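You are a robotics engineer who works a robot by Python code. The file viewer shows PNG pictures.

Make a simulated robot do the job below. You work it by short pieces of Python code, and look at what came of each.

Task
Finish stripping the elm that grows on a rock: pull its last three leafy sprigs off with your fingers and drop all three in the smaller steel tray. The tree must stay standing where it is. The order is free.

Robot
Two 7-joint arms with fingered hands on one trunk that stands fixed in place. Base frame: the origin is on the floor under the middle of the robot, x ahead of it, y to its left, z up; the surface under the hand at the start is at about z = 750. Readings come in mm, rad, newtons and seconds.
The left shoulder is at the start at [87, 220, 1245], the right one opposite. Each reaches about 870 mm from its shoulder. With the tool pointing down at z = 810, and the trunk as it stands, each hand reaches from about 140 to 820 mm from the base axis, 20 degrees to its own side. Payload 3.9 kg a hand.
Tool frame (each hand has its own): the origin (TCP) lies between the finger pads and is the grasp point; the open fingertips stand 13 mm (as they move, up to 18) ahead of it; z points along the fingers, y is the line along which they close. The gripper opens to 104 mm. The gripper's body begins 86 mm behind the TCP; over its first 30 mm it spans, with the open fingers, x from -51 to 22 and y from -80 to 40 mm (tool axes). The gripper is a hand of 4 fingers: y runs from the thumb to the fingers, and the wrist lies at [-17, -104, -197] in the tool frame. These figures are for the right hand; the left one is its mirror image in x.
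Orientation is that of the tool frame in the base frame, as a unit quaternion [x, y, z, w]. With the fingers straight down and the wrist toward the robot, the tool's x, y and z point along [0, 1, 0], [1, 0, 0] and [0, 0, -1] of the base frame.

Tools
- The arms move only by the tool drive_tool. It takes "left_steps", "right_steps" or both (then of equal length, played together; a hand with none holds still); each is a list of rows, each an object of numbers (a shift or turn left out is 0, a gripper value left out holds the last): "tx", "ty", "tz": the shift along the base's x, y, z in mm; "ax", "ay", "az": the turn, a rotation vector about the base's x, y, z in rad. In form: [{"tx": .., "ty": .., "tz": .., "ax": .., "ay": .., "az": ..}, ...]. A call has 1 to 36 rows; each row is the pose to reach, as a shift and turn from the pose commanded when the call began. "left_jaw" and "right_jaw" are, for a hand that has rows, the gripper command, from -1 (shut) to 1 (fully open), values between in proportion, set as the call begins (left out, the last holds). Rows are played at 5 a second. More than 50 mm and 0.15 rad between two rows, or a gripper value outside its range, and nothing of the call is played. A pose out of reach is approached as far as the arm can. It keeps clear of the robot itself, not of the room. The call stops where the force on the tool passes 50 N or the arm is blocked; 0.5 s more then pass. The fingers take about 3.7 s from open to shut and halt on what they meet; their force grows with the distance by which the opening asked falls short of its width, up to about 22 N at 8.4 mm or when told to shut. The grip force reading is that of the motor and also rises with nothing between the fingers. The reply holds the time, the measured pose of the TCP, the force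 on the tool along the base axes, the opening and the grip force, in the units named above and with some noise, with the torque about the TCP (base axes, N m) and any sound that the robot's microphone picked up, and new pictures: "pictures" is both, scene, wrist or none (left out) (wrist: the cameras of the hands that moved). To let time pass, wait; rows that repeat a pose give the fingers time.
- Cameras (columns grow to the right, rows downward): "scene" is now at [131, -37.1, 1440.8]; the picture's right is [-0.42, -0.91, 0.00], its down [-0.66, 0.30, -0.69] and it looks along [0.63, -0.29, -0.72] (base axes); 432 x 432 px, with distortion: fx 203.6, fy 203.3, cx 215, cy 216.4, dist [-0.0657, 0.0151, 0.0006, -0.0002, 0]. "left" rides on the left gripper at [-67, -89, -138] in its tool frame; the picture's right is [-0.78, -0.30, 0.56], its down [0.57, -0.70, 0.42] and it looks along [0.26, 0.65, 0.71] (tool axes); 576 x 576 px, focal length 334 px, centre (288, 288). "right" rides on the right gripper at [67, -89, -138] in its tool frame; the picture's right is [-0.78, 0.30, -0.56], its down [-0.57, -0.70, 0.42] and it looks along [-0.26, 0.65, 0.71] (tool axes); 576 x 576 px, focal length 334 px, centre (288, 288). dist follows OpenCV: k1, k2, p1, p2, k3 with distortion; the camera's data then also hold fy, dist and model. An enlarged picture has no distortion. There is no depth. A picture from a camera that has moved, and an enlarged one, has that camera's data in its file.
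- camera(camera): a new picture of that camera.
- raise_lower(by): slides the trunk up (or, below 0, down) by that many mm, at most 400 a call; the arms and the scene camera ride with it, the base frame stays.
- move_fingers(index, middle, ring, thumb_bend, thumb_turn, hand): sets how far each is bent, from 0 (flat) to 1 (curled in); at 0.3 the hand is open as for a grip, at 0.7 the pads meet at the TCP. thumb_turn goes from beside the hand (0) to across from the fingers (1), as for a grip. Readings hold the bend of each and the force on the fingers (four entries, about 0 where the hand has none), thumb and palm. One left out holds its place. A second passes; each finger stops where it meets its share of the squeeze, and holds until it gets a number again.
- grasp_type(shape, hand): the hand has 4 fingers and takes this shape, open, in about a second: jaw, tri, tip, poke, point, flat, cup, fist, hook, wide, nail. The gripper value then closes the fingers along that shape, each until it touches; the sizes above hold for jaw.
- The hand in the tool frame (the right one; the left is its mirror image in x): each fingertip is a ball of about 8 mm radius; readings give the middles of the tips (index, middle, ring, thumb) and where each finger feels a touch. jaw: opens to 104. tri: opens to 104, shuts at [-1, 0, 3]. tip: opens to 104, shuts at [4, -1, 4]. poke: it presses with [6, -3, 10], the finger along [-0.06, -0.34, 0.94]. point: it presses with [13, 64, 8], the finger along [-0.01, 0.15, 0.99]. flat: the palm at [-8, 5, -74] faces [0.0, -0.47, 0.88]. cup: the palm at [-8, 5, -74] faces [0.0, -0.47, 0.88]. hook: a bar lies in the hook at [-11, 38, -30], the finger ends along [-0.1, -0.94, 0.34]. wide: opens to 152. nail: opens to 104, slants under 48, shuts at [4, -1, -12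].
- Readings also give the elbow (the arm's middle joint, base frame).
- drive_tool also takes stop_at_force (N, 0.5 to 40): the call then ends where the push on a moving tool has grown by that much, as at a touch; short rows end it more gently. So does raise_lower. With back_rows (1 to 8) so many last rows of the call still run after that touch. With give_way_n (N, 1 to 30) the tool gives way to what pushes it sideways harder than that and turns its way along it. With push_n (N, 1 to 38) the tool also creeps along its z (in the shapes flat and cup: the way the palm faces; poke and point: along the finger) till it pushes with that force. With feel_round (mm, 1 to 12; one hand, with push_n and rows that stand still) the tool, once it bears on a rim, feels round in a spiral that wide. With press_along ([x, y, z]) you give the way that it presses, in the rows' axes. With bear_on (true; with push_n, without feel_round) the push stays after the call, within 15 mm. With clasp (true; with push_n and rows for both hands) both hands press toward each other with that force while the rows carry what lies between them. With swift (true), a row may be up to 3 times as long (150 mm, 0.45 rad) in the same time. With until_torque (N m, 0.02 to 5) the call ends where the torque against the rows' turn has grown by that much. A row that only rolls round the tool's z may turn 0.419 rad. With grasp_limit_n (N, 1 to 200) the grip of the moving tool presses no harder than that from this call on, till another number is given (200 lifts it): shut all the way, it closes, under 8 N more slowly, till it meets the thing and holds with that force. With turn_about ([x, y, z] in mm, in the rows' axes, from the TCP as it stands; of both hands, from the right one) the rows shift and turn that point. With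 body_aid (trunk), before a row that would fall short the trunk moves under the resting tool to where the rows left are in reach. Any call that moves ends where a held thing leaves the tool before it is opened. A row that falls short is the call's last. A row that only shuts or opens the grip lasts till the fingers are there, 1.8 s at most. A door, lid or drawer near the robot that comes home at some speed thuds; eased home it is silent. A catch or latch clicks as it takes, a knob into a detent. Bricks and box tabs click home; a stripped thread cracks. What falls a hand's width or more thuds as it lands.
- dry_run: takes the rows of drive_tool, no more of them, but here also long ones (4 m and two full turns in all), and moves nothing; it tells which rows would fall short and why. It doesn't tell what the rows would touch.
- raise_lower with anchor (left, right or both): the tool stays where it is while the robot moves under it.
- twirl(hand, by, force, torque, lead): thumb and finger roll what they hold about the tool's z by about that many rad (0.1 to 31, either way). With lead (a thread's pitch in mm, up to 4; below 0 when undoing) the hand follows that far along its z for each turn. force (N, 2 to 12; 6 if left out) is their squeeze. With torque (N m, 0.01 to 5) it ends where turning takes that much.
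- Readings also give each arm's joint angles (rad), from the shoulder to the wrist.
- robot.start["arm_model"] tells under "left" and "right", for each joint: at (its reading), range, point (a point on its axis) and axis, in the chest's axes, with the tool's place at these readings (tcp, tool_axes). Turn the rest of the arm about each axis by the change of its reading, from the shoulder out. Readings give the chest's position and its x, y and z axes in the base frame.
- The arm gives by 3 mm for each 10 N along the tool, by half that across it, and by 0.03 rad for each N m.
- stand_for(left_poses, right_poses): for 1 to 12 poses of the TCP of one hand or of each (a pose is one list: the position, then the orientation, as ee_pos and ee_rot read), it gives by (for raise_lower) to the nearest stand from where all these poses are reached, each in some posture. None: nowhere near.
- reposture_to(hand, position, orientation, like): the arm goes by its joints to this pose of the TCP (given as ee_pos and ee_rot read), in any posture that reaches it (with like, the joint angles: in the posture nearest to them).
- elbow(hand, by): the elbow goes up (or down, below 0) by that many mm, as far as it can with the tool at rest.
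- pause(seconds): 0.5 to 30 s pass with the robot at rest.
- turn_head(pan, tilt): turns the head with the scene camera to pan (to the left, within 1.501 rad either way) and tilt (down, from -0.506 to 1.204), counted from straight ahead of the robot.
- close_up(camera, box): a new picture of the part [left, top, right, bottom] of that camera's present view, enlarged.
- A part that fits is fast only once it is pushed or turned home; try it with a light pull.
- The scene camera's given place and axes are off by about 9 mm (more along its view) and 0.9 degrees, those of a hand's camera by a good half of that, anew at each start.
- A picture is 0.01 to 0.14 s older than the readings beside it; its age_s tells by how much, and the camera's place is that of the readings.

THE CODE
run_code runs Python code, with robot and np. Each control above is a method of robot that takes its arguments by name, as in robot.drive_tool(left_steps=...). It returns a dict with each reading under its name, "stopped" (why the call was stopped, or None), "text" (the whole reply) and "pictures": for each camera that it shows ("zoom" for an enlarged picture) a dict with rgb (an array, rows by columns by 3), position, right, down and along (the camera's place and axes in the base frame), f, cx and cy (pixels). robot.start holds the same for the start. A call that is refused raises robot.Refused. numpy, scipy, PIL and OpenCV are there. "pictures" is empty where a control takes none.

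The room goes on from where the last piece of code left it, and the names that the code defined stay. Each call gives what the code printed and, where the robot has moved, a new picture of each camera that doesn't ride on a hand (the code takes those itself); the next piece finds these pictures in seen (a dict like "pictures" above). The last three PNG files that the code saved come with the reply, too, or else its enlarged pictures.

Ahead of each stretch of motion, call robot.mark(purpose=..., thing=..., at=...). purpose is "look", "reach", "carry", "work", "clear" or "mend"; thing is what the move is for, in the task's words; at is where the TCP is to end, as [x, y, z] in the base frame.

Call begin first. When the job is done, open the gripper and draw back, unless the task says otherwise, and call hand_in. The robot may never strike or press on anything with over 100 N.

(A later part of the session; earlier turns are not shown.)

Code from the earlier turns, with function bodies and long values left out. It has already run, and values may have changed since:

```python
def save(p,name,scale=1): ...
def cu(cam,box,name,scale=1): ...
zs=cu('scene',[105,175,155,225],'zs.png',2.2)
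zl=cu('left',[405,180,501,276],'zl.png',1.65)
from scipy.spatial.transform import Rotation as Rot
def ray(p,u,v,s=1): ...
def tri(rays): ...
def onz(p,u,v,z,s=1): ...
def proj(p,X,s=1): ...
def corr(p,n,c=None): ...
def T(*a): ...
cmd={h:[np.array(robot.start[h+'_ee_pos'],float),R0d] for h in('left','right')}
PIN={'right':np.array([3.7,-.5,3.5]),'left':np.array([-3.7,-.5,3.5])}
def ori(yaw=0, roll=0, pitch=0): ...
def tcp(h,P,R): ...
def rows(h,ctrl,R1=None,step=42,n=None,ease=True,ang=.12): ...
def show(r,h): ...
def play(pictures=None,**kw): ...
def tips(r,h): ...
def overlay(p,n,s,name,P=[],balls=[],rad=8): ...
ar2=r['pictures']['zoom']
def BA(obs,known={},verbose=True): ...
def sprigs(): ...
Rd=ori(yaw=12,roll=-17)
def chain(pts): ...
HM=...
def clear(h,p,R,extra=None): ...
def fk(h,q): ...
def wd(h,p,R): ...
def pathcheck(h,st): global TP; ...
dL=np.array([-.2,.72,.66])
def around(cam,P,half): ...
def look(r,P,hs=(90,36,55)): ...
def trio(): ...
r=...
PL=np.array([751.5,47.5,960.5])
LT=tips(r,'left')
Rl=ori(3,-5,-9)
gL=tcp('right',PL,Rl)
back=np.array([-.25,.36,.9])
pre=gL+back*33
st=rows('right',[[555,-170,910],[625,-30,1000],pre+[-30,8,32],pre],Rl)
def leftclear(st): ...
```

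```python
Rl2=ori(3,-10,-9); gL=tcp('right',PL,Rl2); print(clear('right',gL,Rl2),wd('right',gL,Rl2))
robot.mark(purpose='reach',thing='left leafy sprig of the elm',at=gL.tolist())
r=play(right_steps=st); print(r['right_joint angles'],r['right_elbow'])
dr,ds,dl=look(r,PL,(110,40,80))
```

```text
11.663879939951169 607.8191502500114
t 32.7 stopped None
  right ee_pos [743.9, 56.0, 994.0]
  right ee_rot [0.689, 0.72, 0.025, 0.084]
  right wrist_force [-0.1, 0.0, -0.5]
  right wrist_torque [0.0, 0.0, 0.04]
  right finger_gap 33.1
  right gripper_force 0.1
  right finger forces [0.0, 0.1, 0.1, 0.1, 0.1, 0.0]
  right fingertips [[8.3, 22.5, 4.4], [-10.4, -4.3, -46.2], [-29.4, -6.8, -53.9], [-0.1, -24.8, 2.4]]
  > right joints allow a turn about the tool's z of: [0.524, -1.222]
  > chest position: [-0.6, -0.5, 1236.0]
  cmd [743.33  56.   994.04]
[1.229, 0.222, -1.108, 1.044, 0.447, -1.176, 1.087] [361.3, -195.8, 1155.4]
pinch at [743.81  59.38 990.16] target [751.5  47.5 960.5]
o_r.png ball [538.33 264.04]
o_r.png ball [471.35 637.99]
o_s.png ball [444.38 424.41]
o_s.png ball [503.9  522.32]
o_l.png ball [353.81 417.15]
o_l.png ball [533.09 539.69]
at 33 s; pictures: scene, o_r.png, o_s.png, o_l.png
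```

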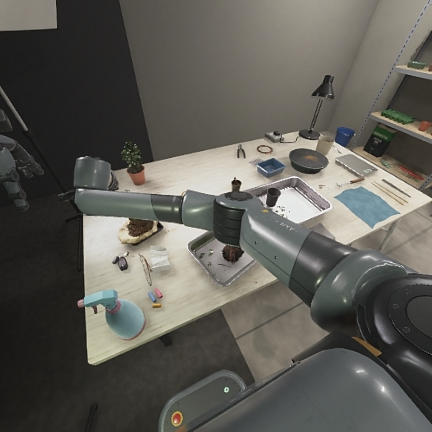

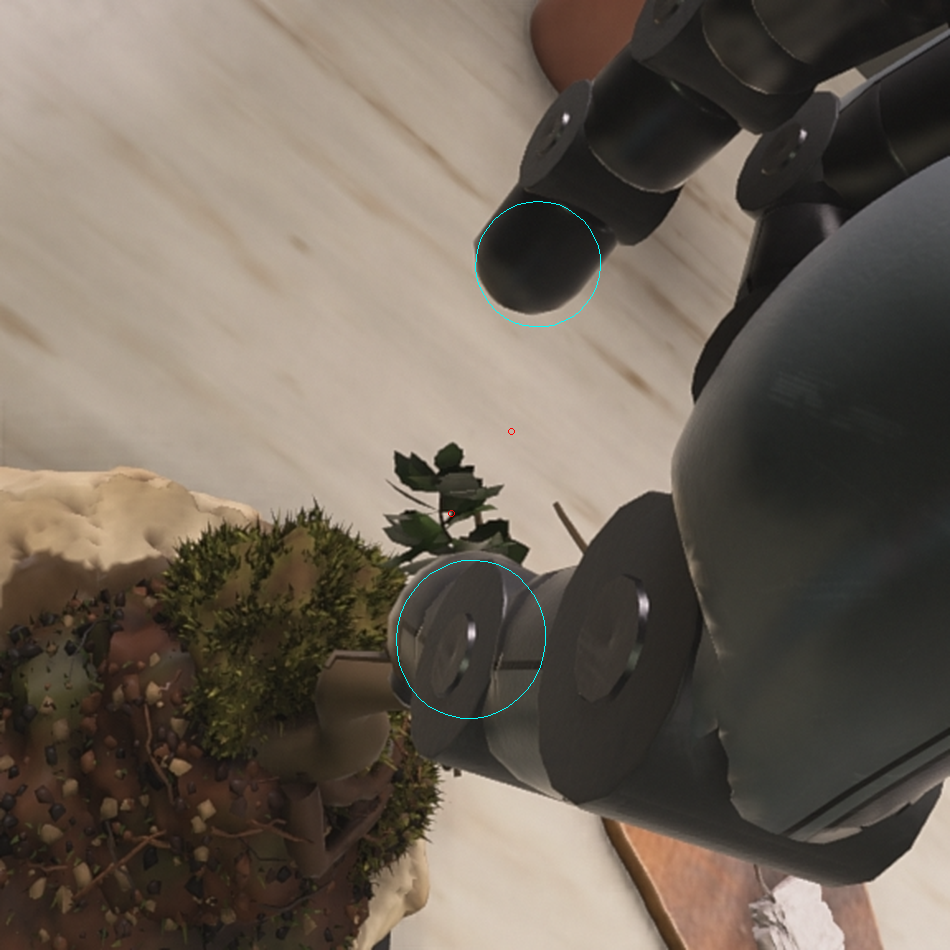

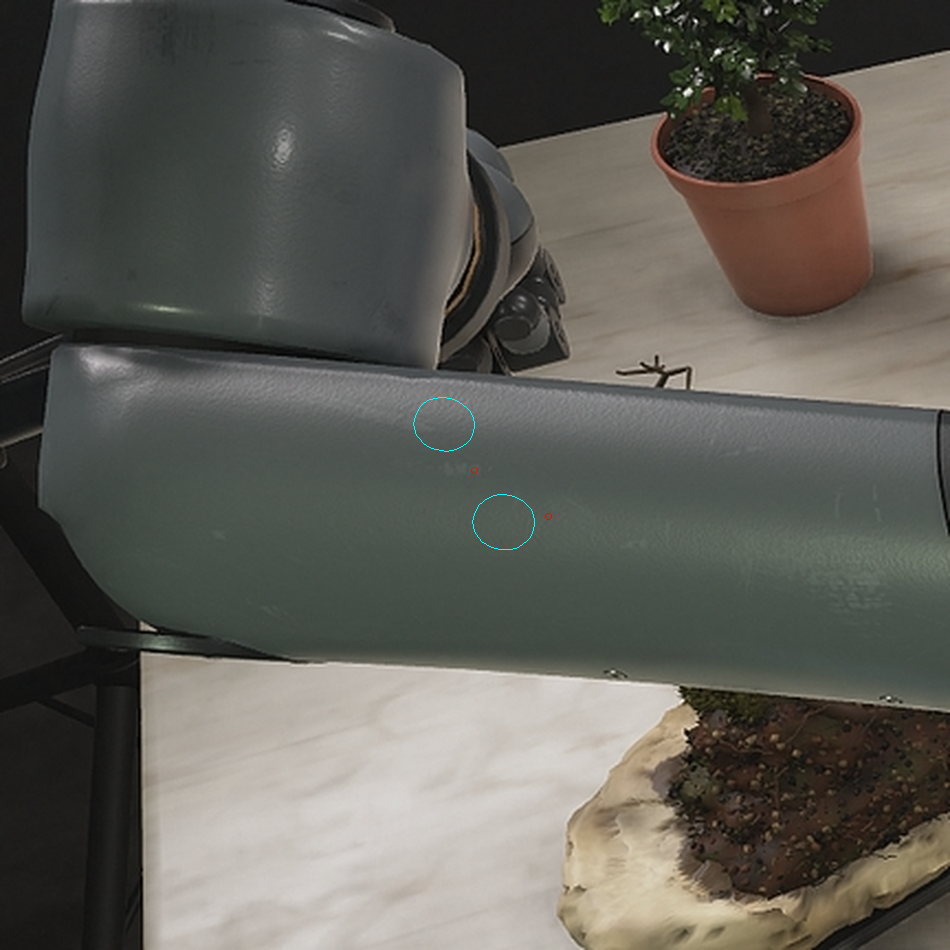

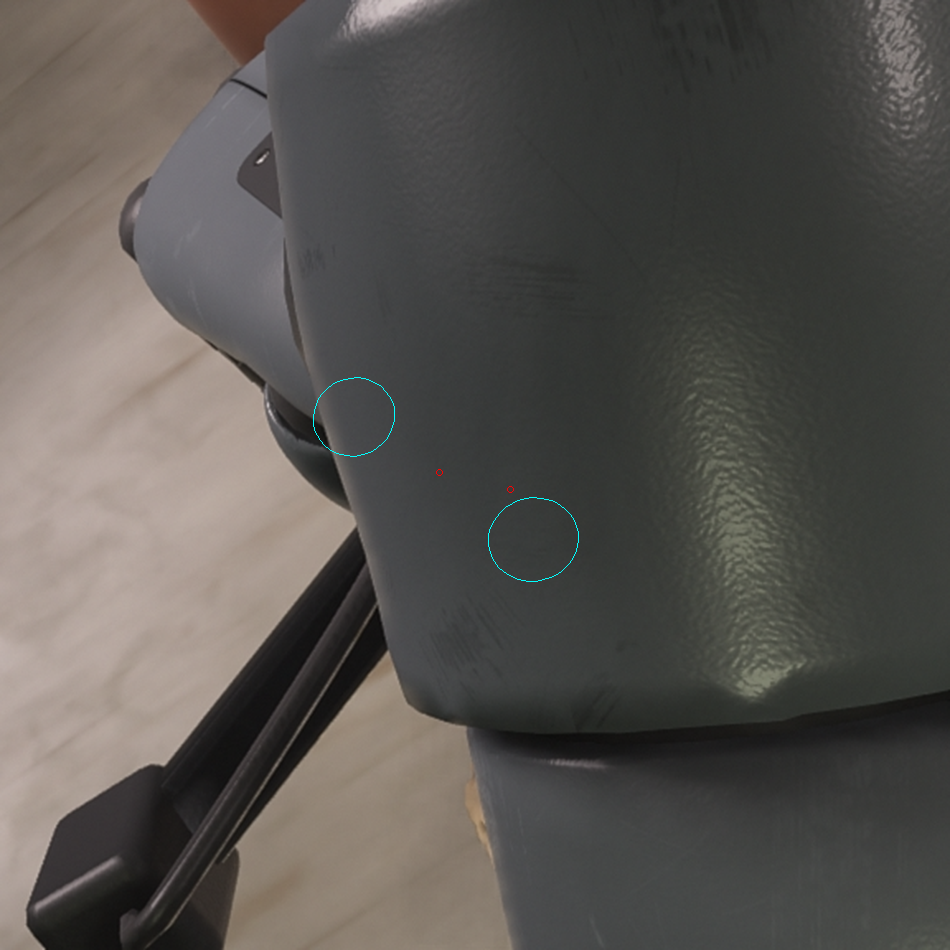

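```python
r=play(right_steps=rows('right',[gL+[0,0.5,0.3]],Rl2,n=4))
p=around('right',PL,70); tp=tips(r,'right'); mid=np.array(r['right_ee_pos'])+Rot.from_quat(r['right_ee_rot']).apply(PIN['right']); print(mid,PL)
overlay(p,'r',1.65,'o_r.png',[PL,mid],tp[[0,3]])
cu('scene',[80,165,160,245],'bs.png',2)
```

```text
t 34.0 stopped None
  right ee_pos [752.4, 45.4, 964.9]
  right ee_rot [0.687, 0.717, -0.002, 0.117]
  right wrist_force [-0.4, -0.9, 0.4]
  right wrist_torque [0.0, 0.01, 0.0]
  right finger_gap 33.1
  right gripper_force 0.0
  right finger forces [0.1, 0.1, 0.0, 0.0, 0.1, 0.1]
  right fingertips [[8.3, 22.5, 4.4], [-10.4, -4.3, -46.2], [-29.4, -6.8, -53.9], [-0.1, -24.8, 2.4]]
  > right joints allow a turn about the tool's z of: [0.524, -1.047]
  > chest position: [-0.6, -0.2, 1236.0]
  cmd [751.51  44.96 964.92]
[752.38  48.44 960.79] [751.5  47.5 960.5]
o_r.png ball [519.48 202.64]
o_r.png ball [412.02 784.35]
at 34 s; pictures: scene, o_r.png, bs.png
```

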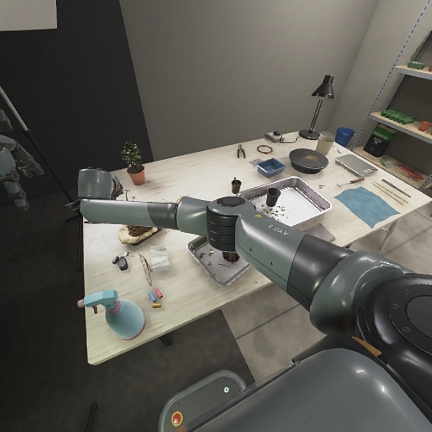

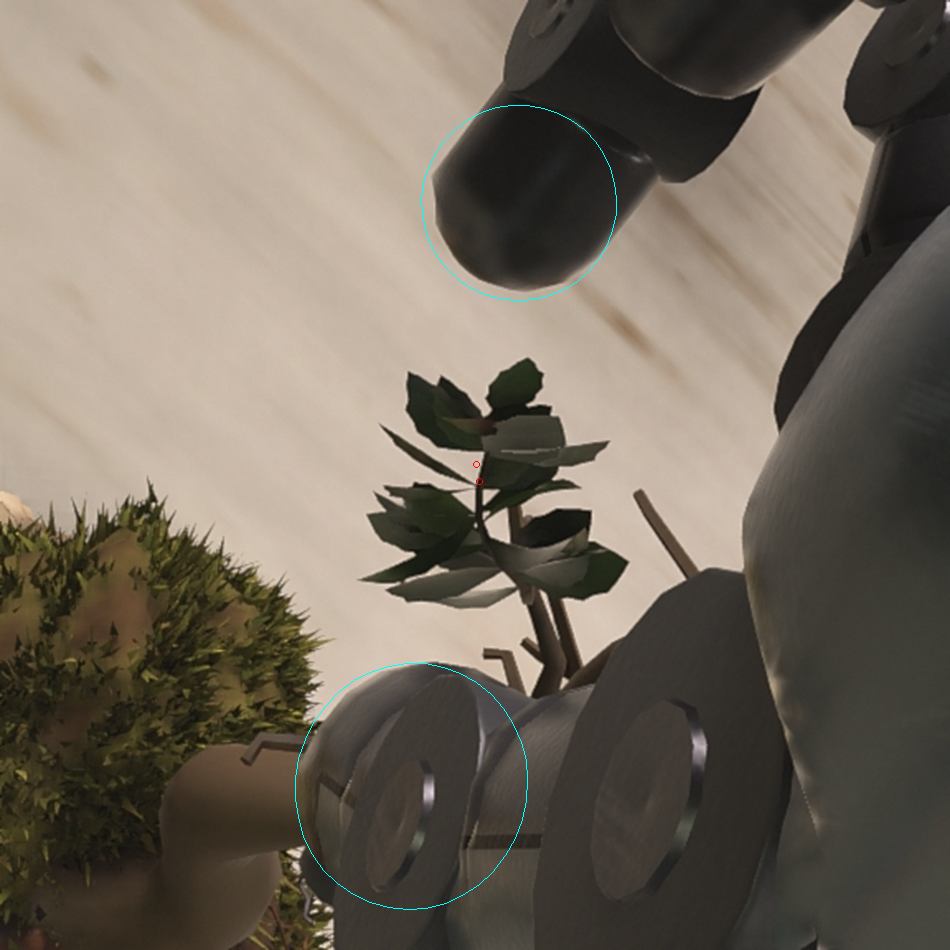

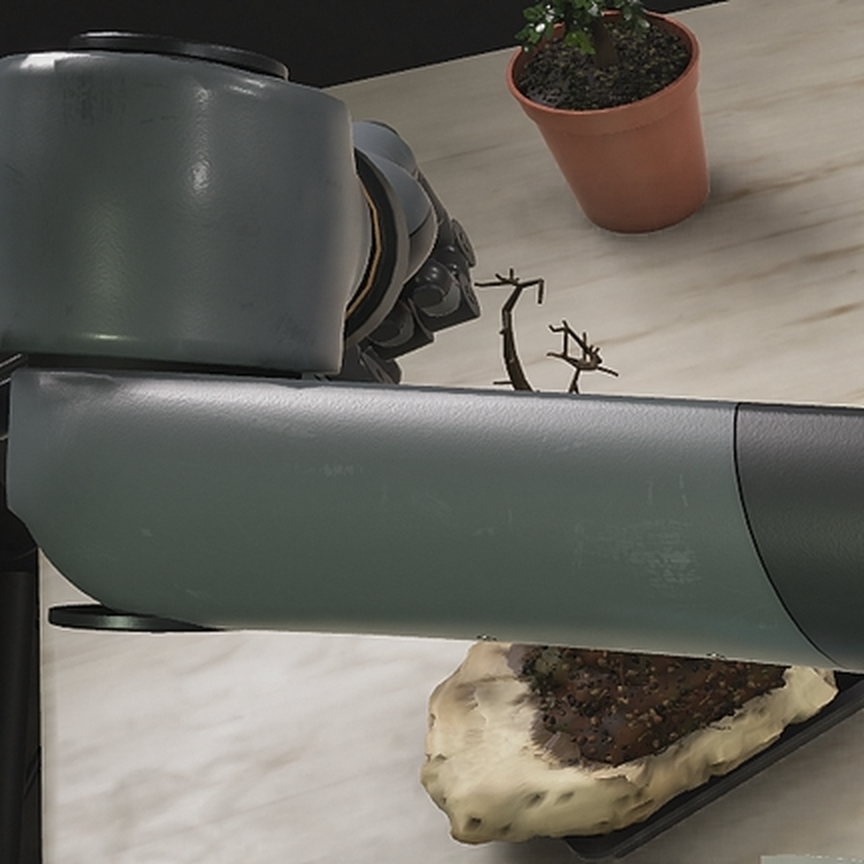

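```python
r=play(right_steps=[dict(tx=-0.3,ty=-0.2,tz=0)]*5,right_jaw=-1)
cu('right',[200,290,340,430],'br0.png',1.4)
f=r['right_finger forces']
if not r['stopped'] and min(f[0],f[4])>2 and r['right_finger_gap']>2:
    g=cmd['right'][0]+np.array([-4,12,13])
    robot.mark(purpose='work',thing='left leafy sprig of the elm',at=g.tolist())
    r=play(right_steps=rows('right',[g],n=7,ease=False),stop_at_force=6)
    cu('right',[160,270,380,490],'br.png',1.4)
cu('scene',[80,165,160,245],'bs.png',2)
```

```text
t 36.4 stopped None
  right ee_pos [751.3, 45.2, 965.0]
  right ee_rot [0.687, 0.717, -0.002, 0.117]
  right wrist_force [0.5, 0.1, -0.3]
  right wrist_torque [0.02, 0.02, -0.05]
  right finger_gap 1.1
  right gripper_force 12.3
  right finger forces [11.7, 0.0, 0.1, 0.0, 10.7, 0.0]
  right fingertips [[8.2, 7.0, 4.0], [-11.7, -3.9, -54.5], [-30.1, -6.9, -62.7], [-1.6, -8.7, 2.5]]
  > right_touch: [[6.2, 1.9, 4.1], -, -, [2.1, -4.6, 3.9]]
  > right joints allow a turn about the tool's z of: [0.524, -1.047]
  > chest position: [-0.5, -0.4, 1236.0]
  cmd [751.21  44.76 964.92]
at 36 s; pictures: scene, br0.png, bs.png
```

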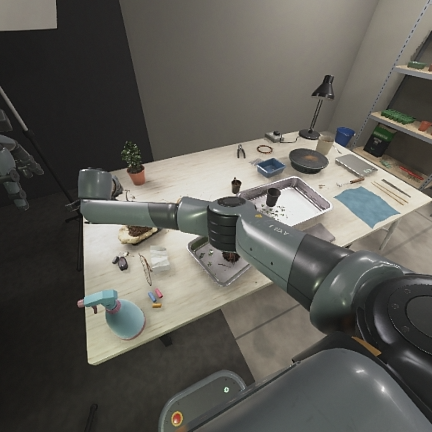

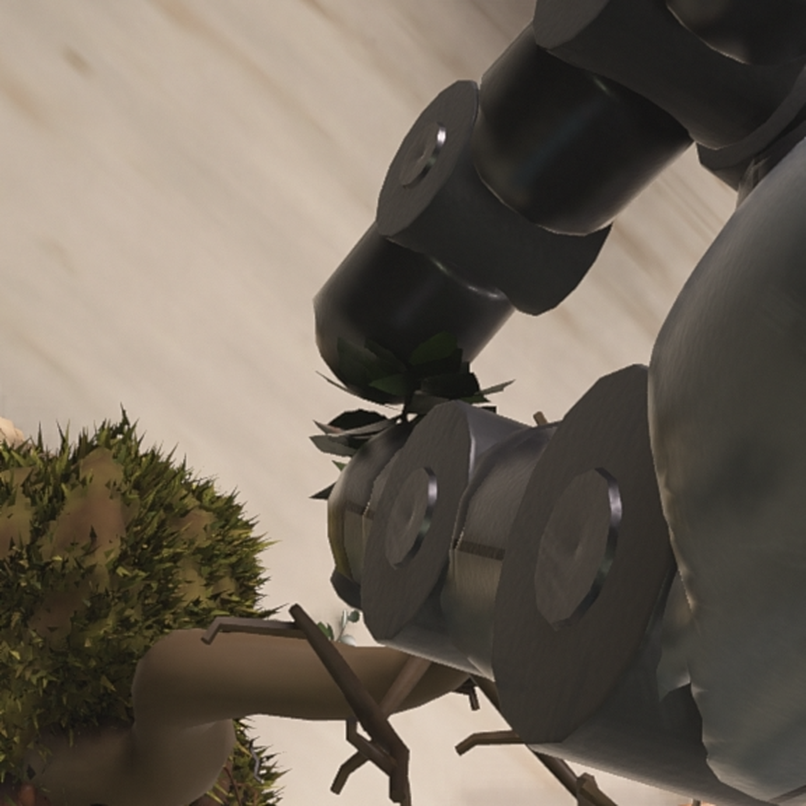

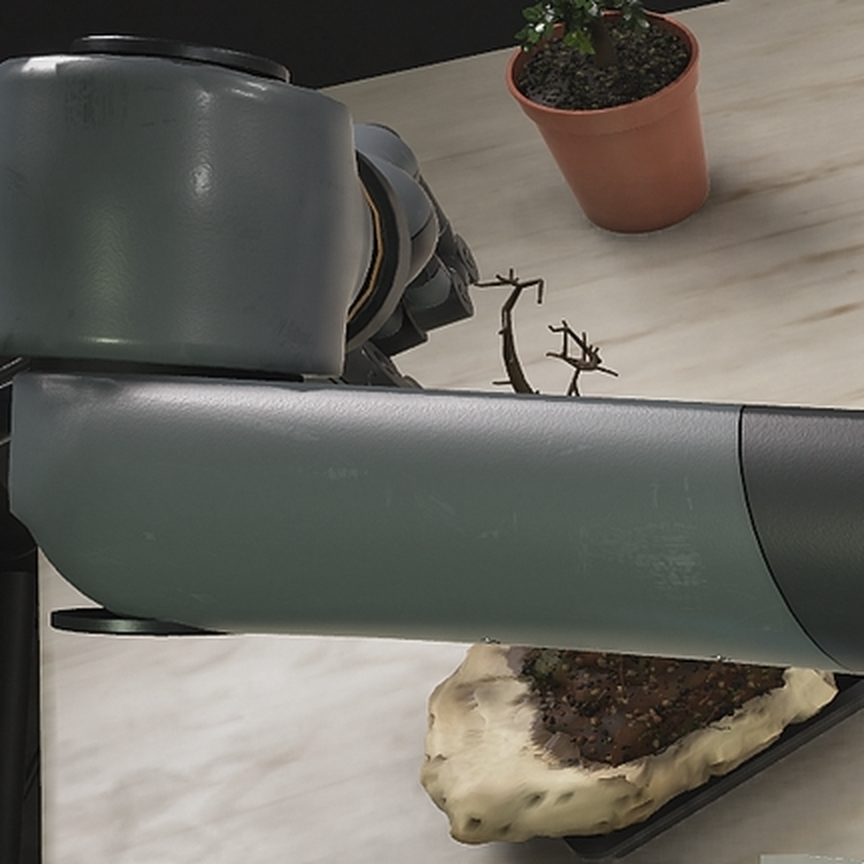

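```python
g=cmd['right'][0]+np.array([-4,11,14])
robot.mark(purpose='work',thing='left leafy sprig of the elm',at=g.tolist())
r=play(right_steps=rows('right',[g],n=7,ease=False),stop_at_force=6)
cu('right',[160,270,380,490],'br.png',1.4)
cu('scene',[80,165,160,245],'bs.png',2)
D3=np.array([536,-207,783.]); g=tcp('right',D3,Rd)
st=rows('right',[[680,62,1005],[610,-40,990],[540,-175,910],g],Rd); pathcheck('right',st); leftclear(st)
print(robot.dry_run(right_steps=st)['text'])
```

```text
t 38.3 stopped None
  right ee_pos [747.3, 57.3, 979.0]
  right ee_rot [0.687, 0.717, -0.002, 0.117]
  right wrist_force [0.0, -0.1, 0.1]
  right wrist_torque [0.02, -0.01, -0.02]
  right finger_gap 0.3
  right gripper_force 12.6
  right finger forces [11.7, 0.0, 0.1, 0.1, 11.3, 0.1]
  right fingertips [[8.2, 7.0, 4.0], [-10.2, -3.0, -56.3], [-30.3, -4.7, -64.6], [-2.6, -10.1, 2.9]]
  > right_touch: [[5.8, 2.5, 4.3], -, -, [1.8, -5.0, 4.2]]
  > right joints allow a turn about the tool's z of: [0.524, -1.047]
  > chest position: [-0.7, -0.4, 1236.0]
  cmd [747.21  55.76 978.92]
[735.78  55.67 982.89] 35 347 597
[718.17  51.33 987.17] 44 338 580
[696.43  39.71 989.24] 45 321 557
[673.13  20.6  987.34] 51 296 529
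[649.9   -4.35 980.86] 65 264 500
[627.59 -33.16 969.81] 84 228 471
[606.83 -63.9  954.45] 109 190 445
[588.15 -94.73 935.23] 135 153 424
[ 572.08 -123.9   912.81] 161 118 410
[ 559.04 -149.84  888.18] 187 86 403
[ 549.31 -171.33  862.71] 207 60 403
[ 542.84 -187.66  838.11] 224 40 408
[ 539.17 -198.88  816.29] 237 22 417
[ 537.52 -205.74  798.99] 247 18 425
[ 537.01 -209.36  787.43] 253 13 432
[ 40.82  50.26  66.72  79.47 101.04 127.9  162.45 200.74 239.72 272.94 302.36 326.86 345.84 359.25 367.47]
every row is in reach
right fingertips at the last pose, as now bent (base frame): [[542.0, -202.0, 782.0], [533.0, -203.0, 845.0], [534.0, -219.0, 858.0], [528.0, -213.0, 785.0]]
at 38 s; pictures: scene, br.png, bs.png
```

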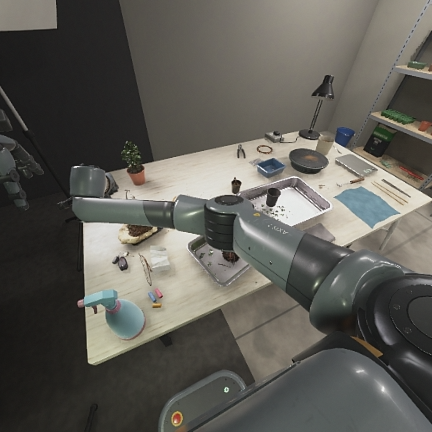

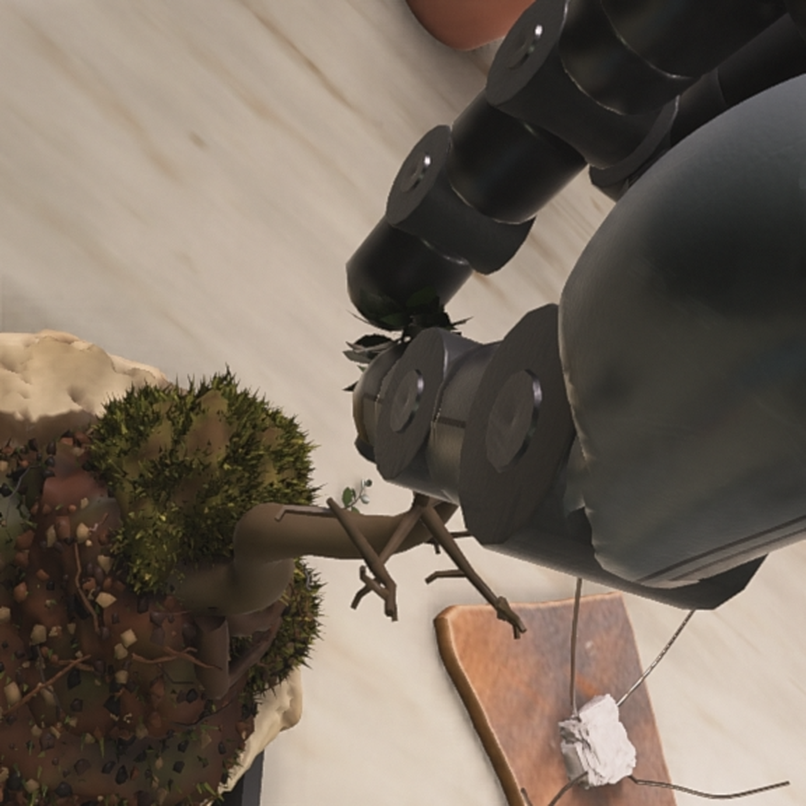

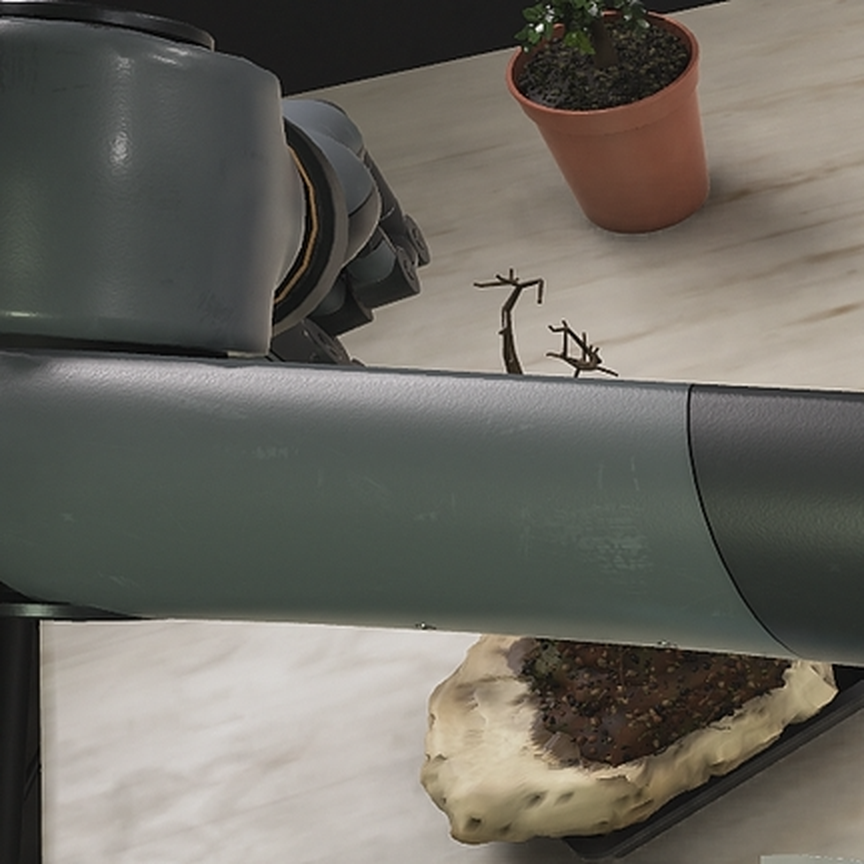

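```python
robot.mark(purpose='carry',thing='third leafy sprig, to the smaller steel tray',at=g.tolist())
r=play(right_steps=st)
cu('right',[130,260,370,500],'R0_.png',1.4)
cu('scene',[100,165,180,245],'bs.png',2)
```

```text
t 41.9 stopped None
  right ee_pos [537.5, -208.6, 786.7]
  right ee_rot [0.624, 0.767, -0.095, 0.114]
  right wrist_force [-0.1, 0.2, 0.6]
  right wrist_torque [0.01, 0.02, -0.01]
  right finger_gap 0.0
  right gripper_force 11.9
  right finger forces [13.3, 0.1, 0.0, 0.0, 13.6, 0.0]
  right fingertips [[6.7, 5.2, 4.2], [-10.2, -3.0, -56.3], [-29.8, -4.2, -64.1], [-0.5, -11.0, 2.9]]
  > right_touch: [[5.6, 1.3, 3.9], -, -, [3.1, -6.2, 4.2]]
  > right joints allow a turn about the tool's z of: [2.793, -4.014]
  > chest position: [1.5, 1.3, 1237.6]
  cmd [ 537.01 -209.36  787.43]
at 42 s; pictures: scene, R0_.png, bs.png
```

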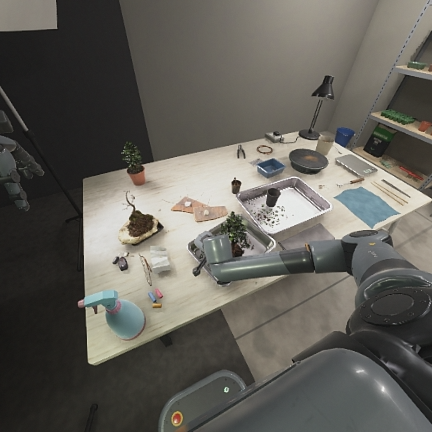

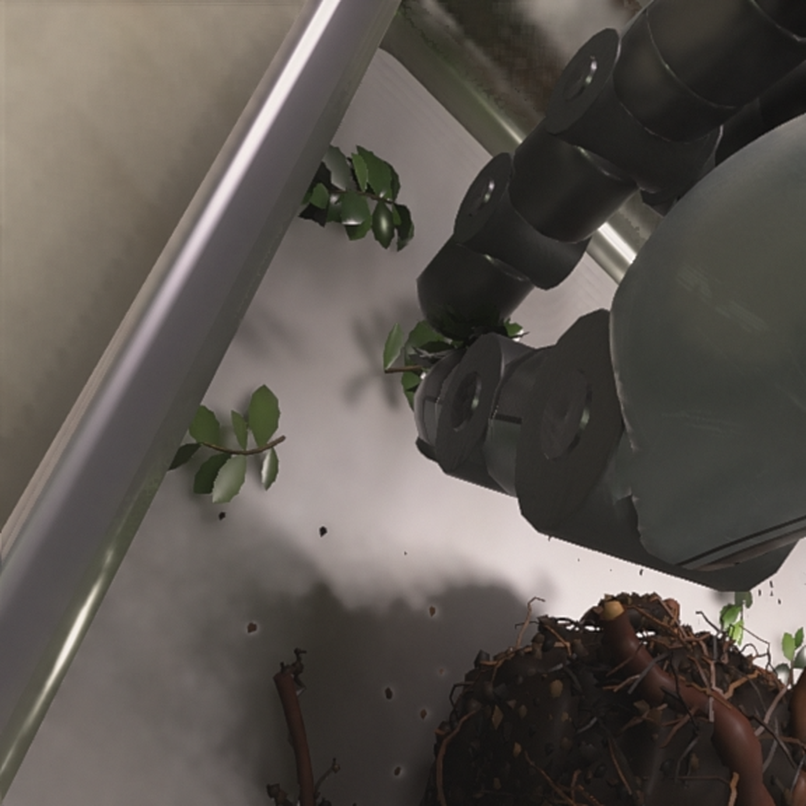

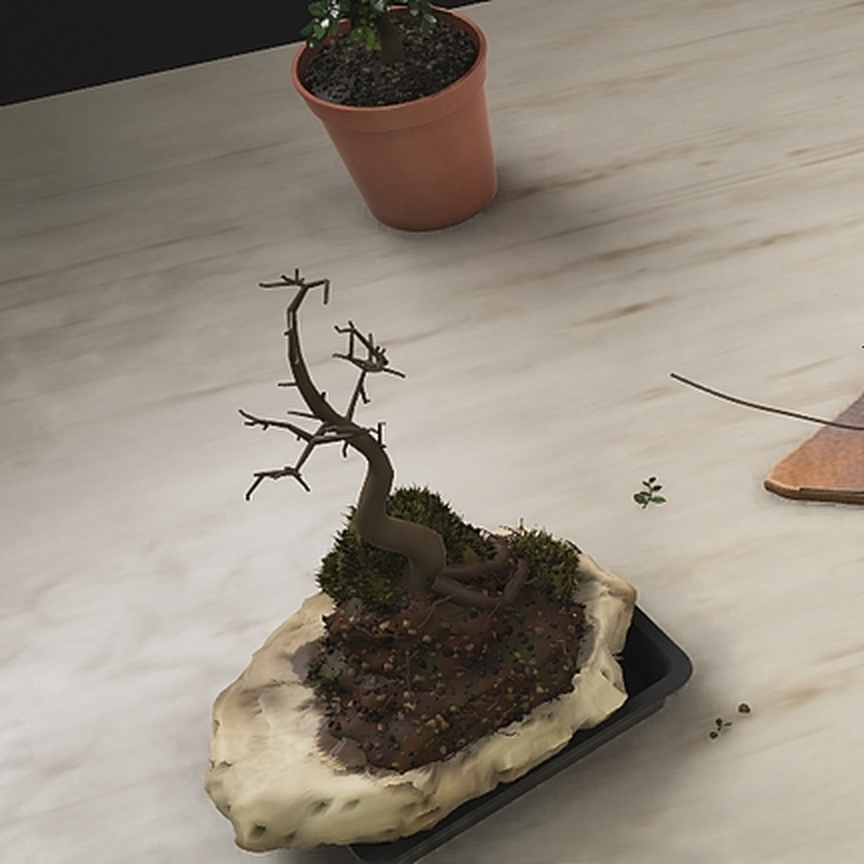

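```python
robot.mark(purpose='clear',thing='third leafy sprig, dropped in the smaller steel tray',at=g.tolist())
r=play(right_steps=[dict(tz=0)],right_jaw=-0.3)
cu('right',[130,260,370,500],'R.png',1.5)
```

```text
t 43.4 stopped None
  right ee_pos [537.5, -208.4, 787.0]
  right ee_rot [0.624, 0.767, -0.095, 0.114]
  right wrist_force [0.4, 0.4, -0.3]
  right wrist_torque [-0.02, -0.02, -0.02]
  right finger_gap 37.9
  right gripper_force 0.2
  right finger forces [0.1, 0.0, 0.0, 0.1, 0.1, 0.0]
  right fingertips [[8.8, 25.4, 3.8], [-11.0, -3.3, -46.7], [-29.1, -6.9, -54.1], [-0.2, -27.0, 3.3]]
  > right joints allow a turn about the tool's z of: [2.793, -4.014]
  > chest position: [1.4, 1.2, 1237.6]
  cmd [ 537.01 -209.36  787.43]
at 43 s; pictures: scene, R.png
```

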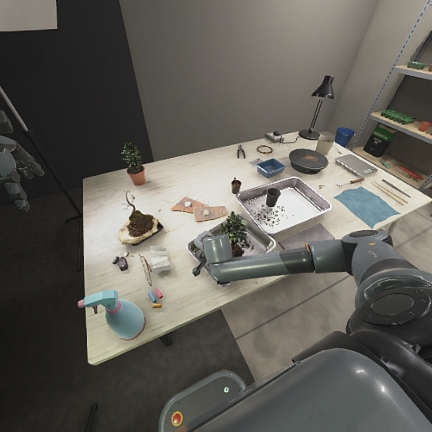

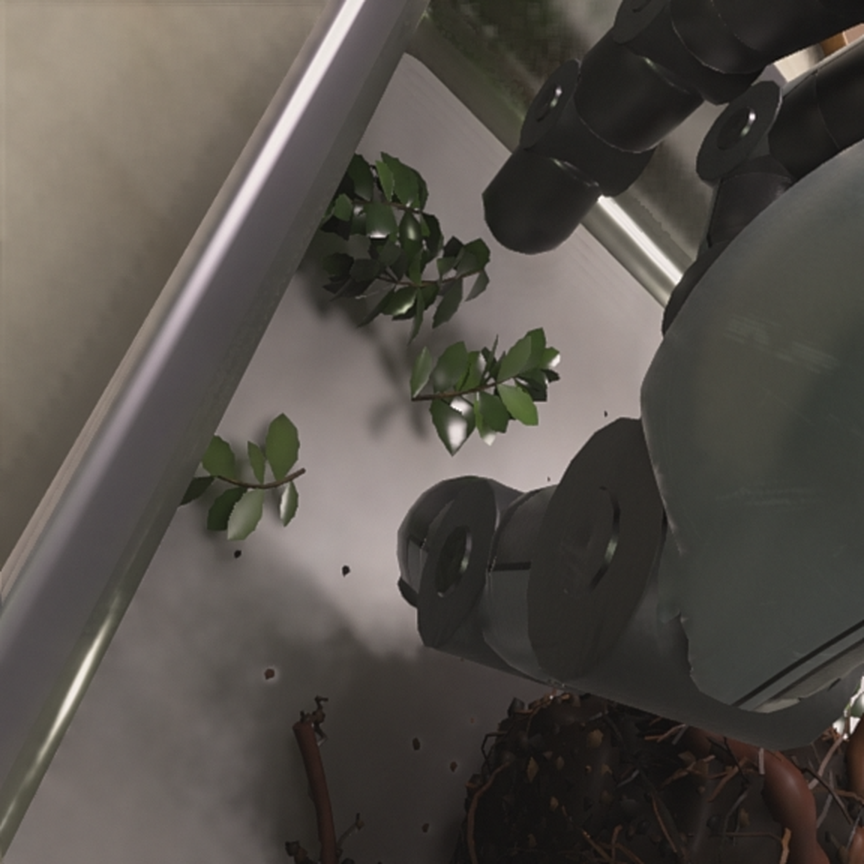

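```python
g=np.array([505,-200,1060.])
robot.mark(purpose='clear',thing='smaller steel tray',at=g.tolist())
st=rows('right',[[535,-170,920],g],ori(8,-5,0))
r=play(right_steps=st,right_jaw=1)
cu('scene',[180,195,285,300],'t.png',2.2)
cu('scene',[100,170,180,250],'bs.png',1.5)
save(robot.camera(camera='scene')['pictures']['scene'],'S1.png',2.2)
```

```text
t 45.8 stopped None
  right ee_pos [504.4, -198.8, 1061.0]
  right ee_rot [0.654, 0.756, -0.028, 0.032]
  right wrist_force [-0.4, -1.0, 0.4]
  right wrist_torque [-0.05, -0.01, -0.01]
  right finger_gap 96.9
  right gripper_force 0.0
  right finger forces [0.1, 0.0, 0.0, 0.0, 0.0, 0.1]
  right fingertips [[12.1, 58.8, 3.6], [-11.0, -3.3, -46.7], [-29.1, -6.9, -54.1], [-0.2, -59.9, 0.2]]
  > right joints allow a turn about the tool's z of: [1.745, -4.014]
  > chest position: [-0.5, -0.2, 1237.7]
  cmd [ 505. -200. 1060.]
at 47 s; pictures: scene, t.png, bs.png, S1.png
```

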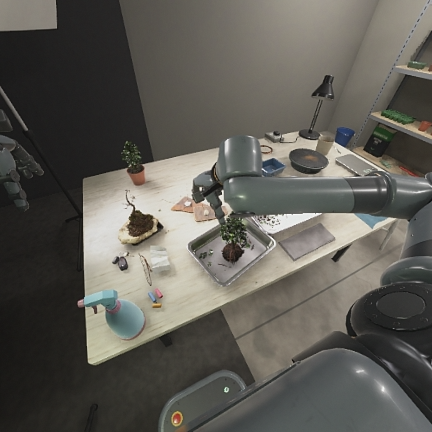

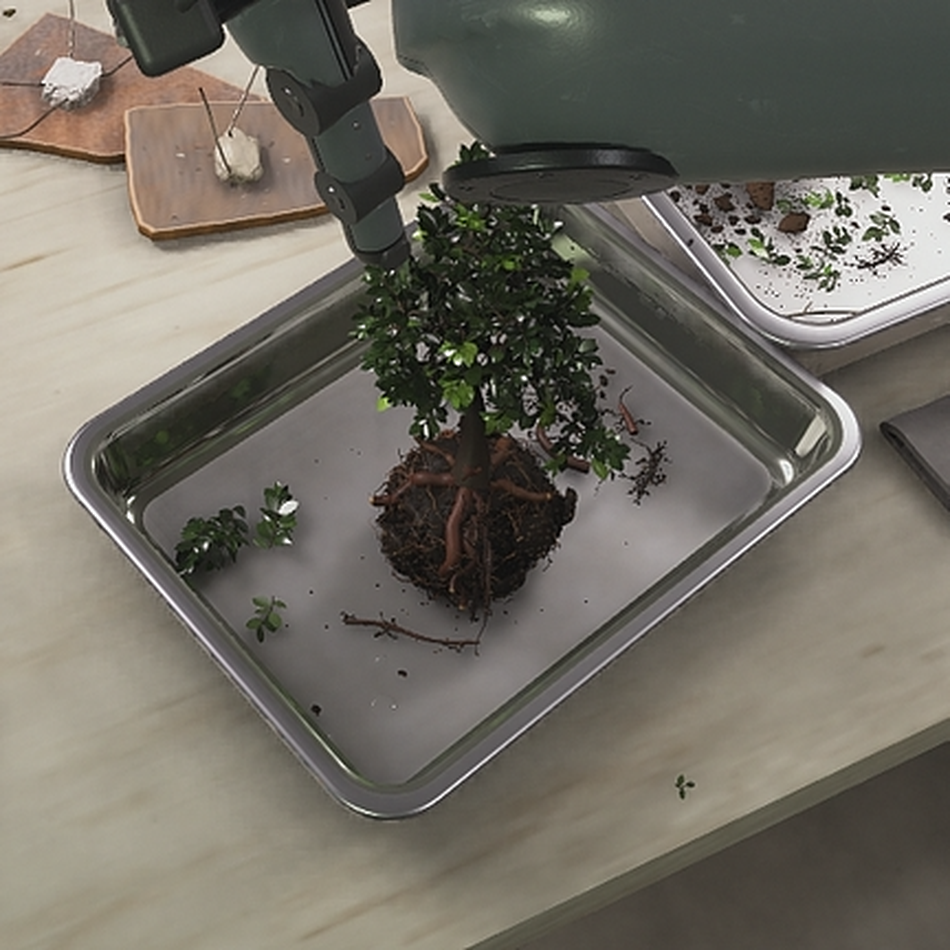

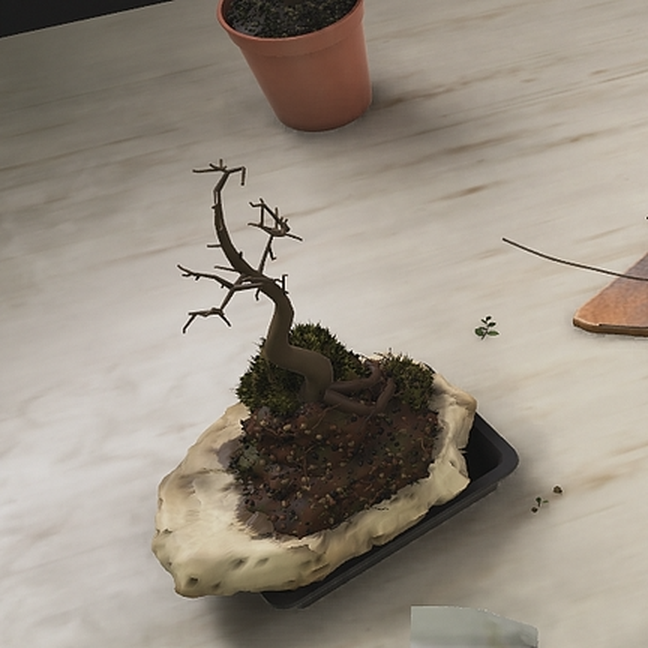

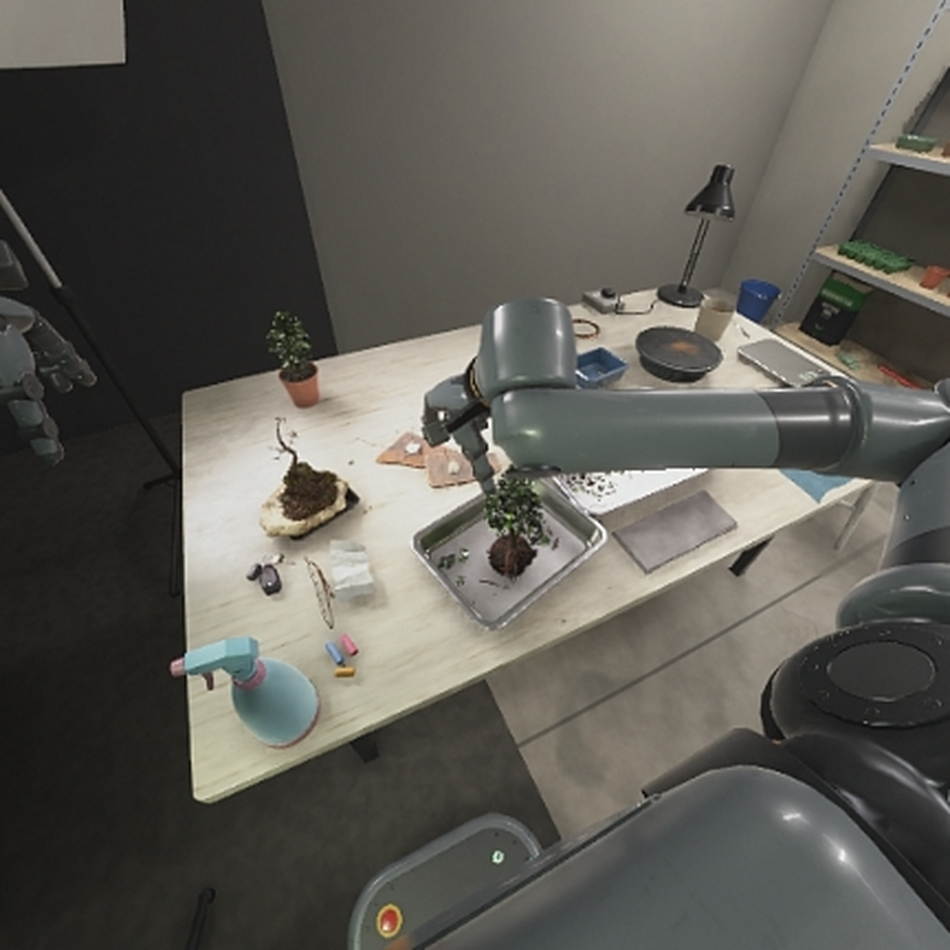

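Request:
hand_in()

```text
Handed in.
```

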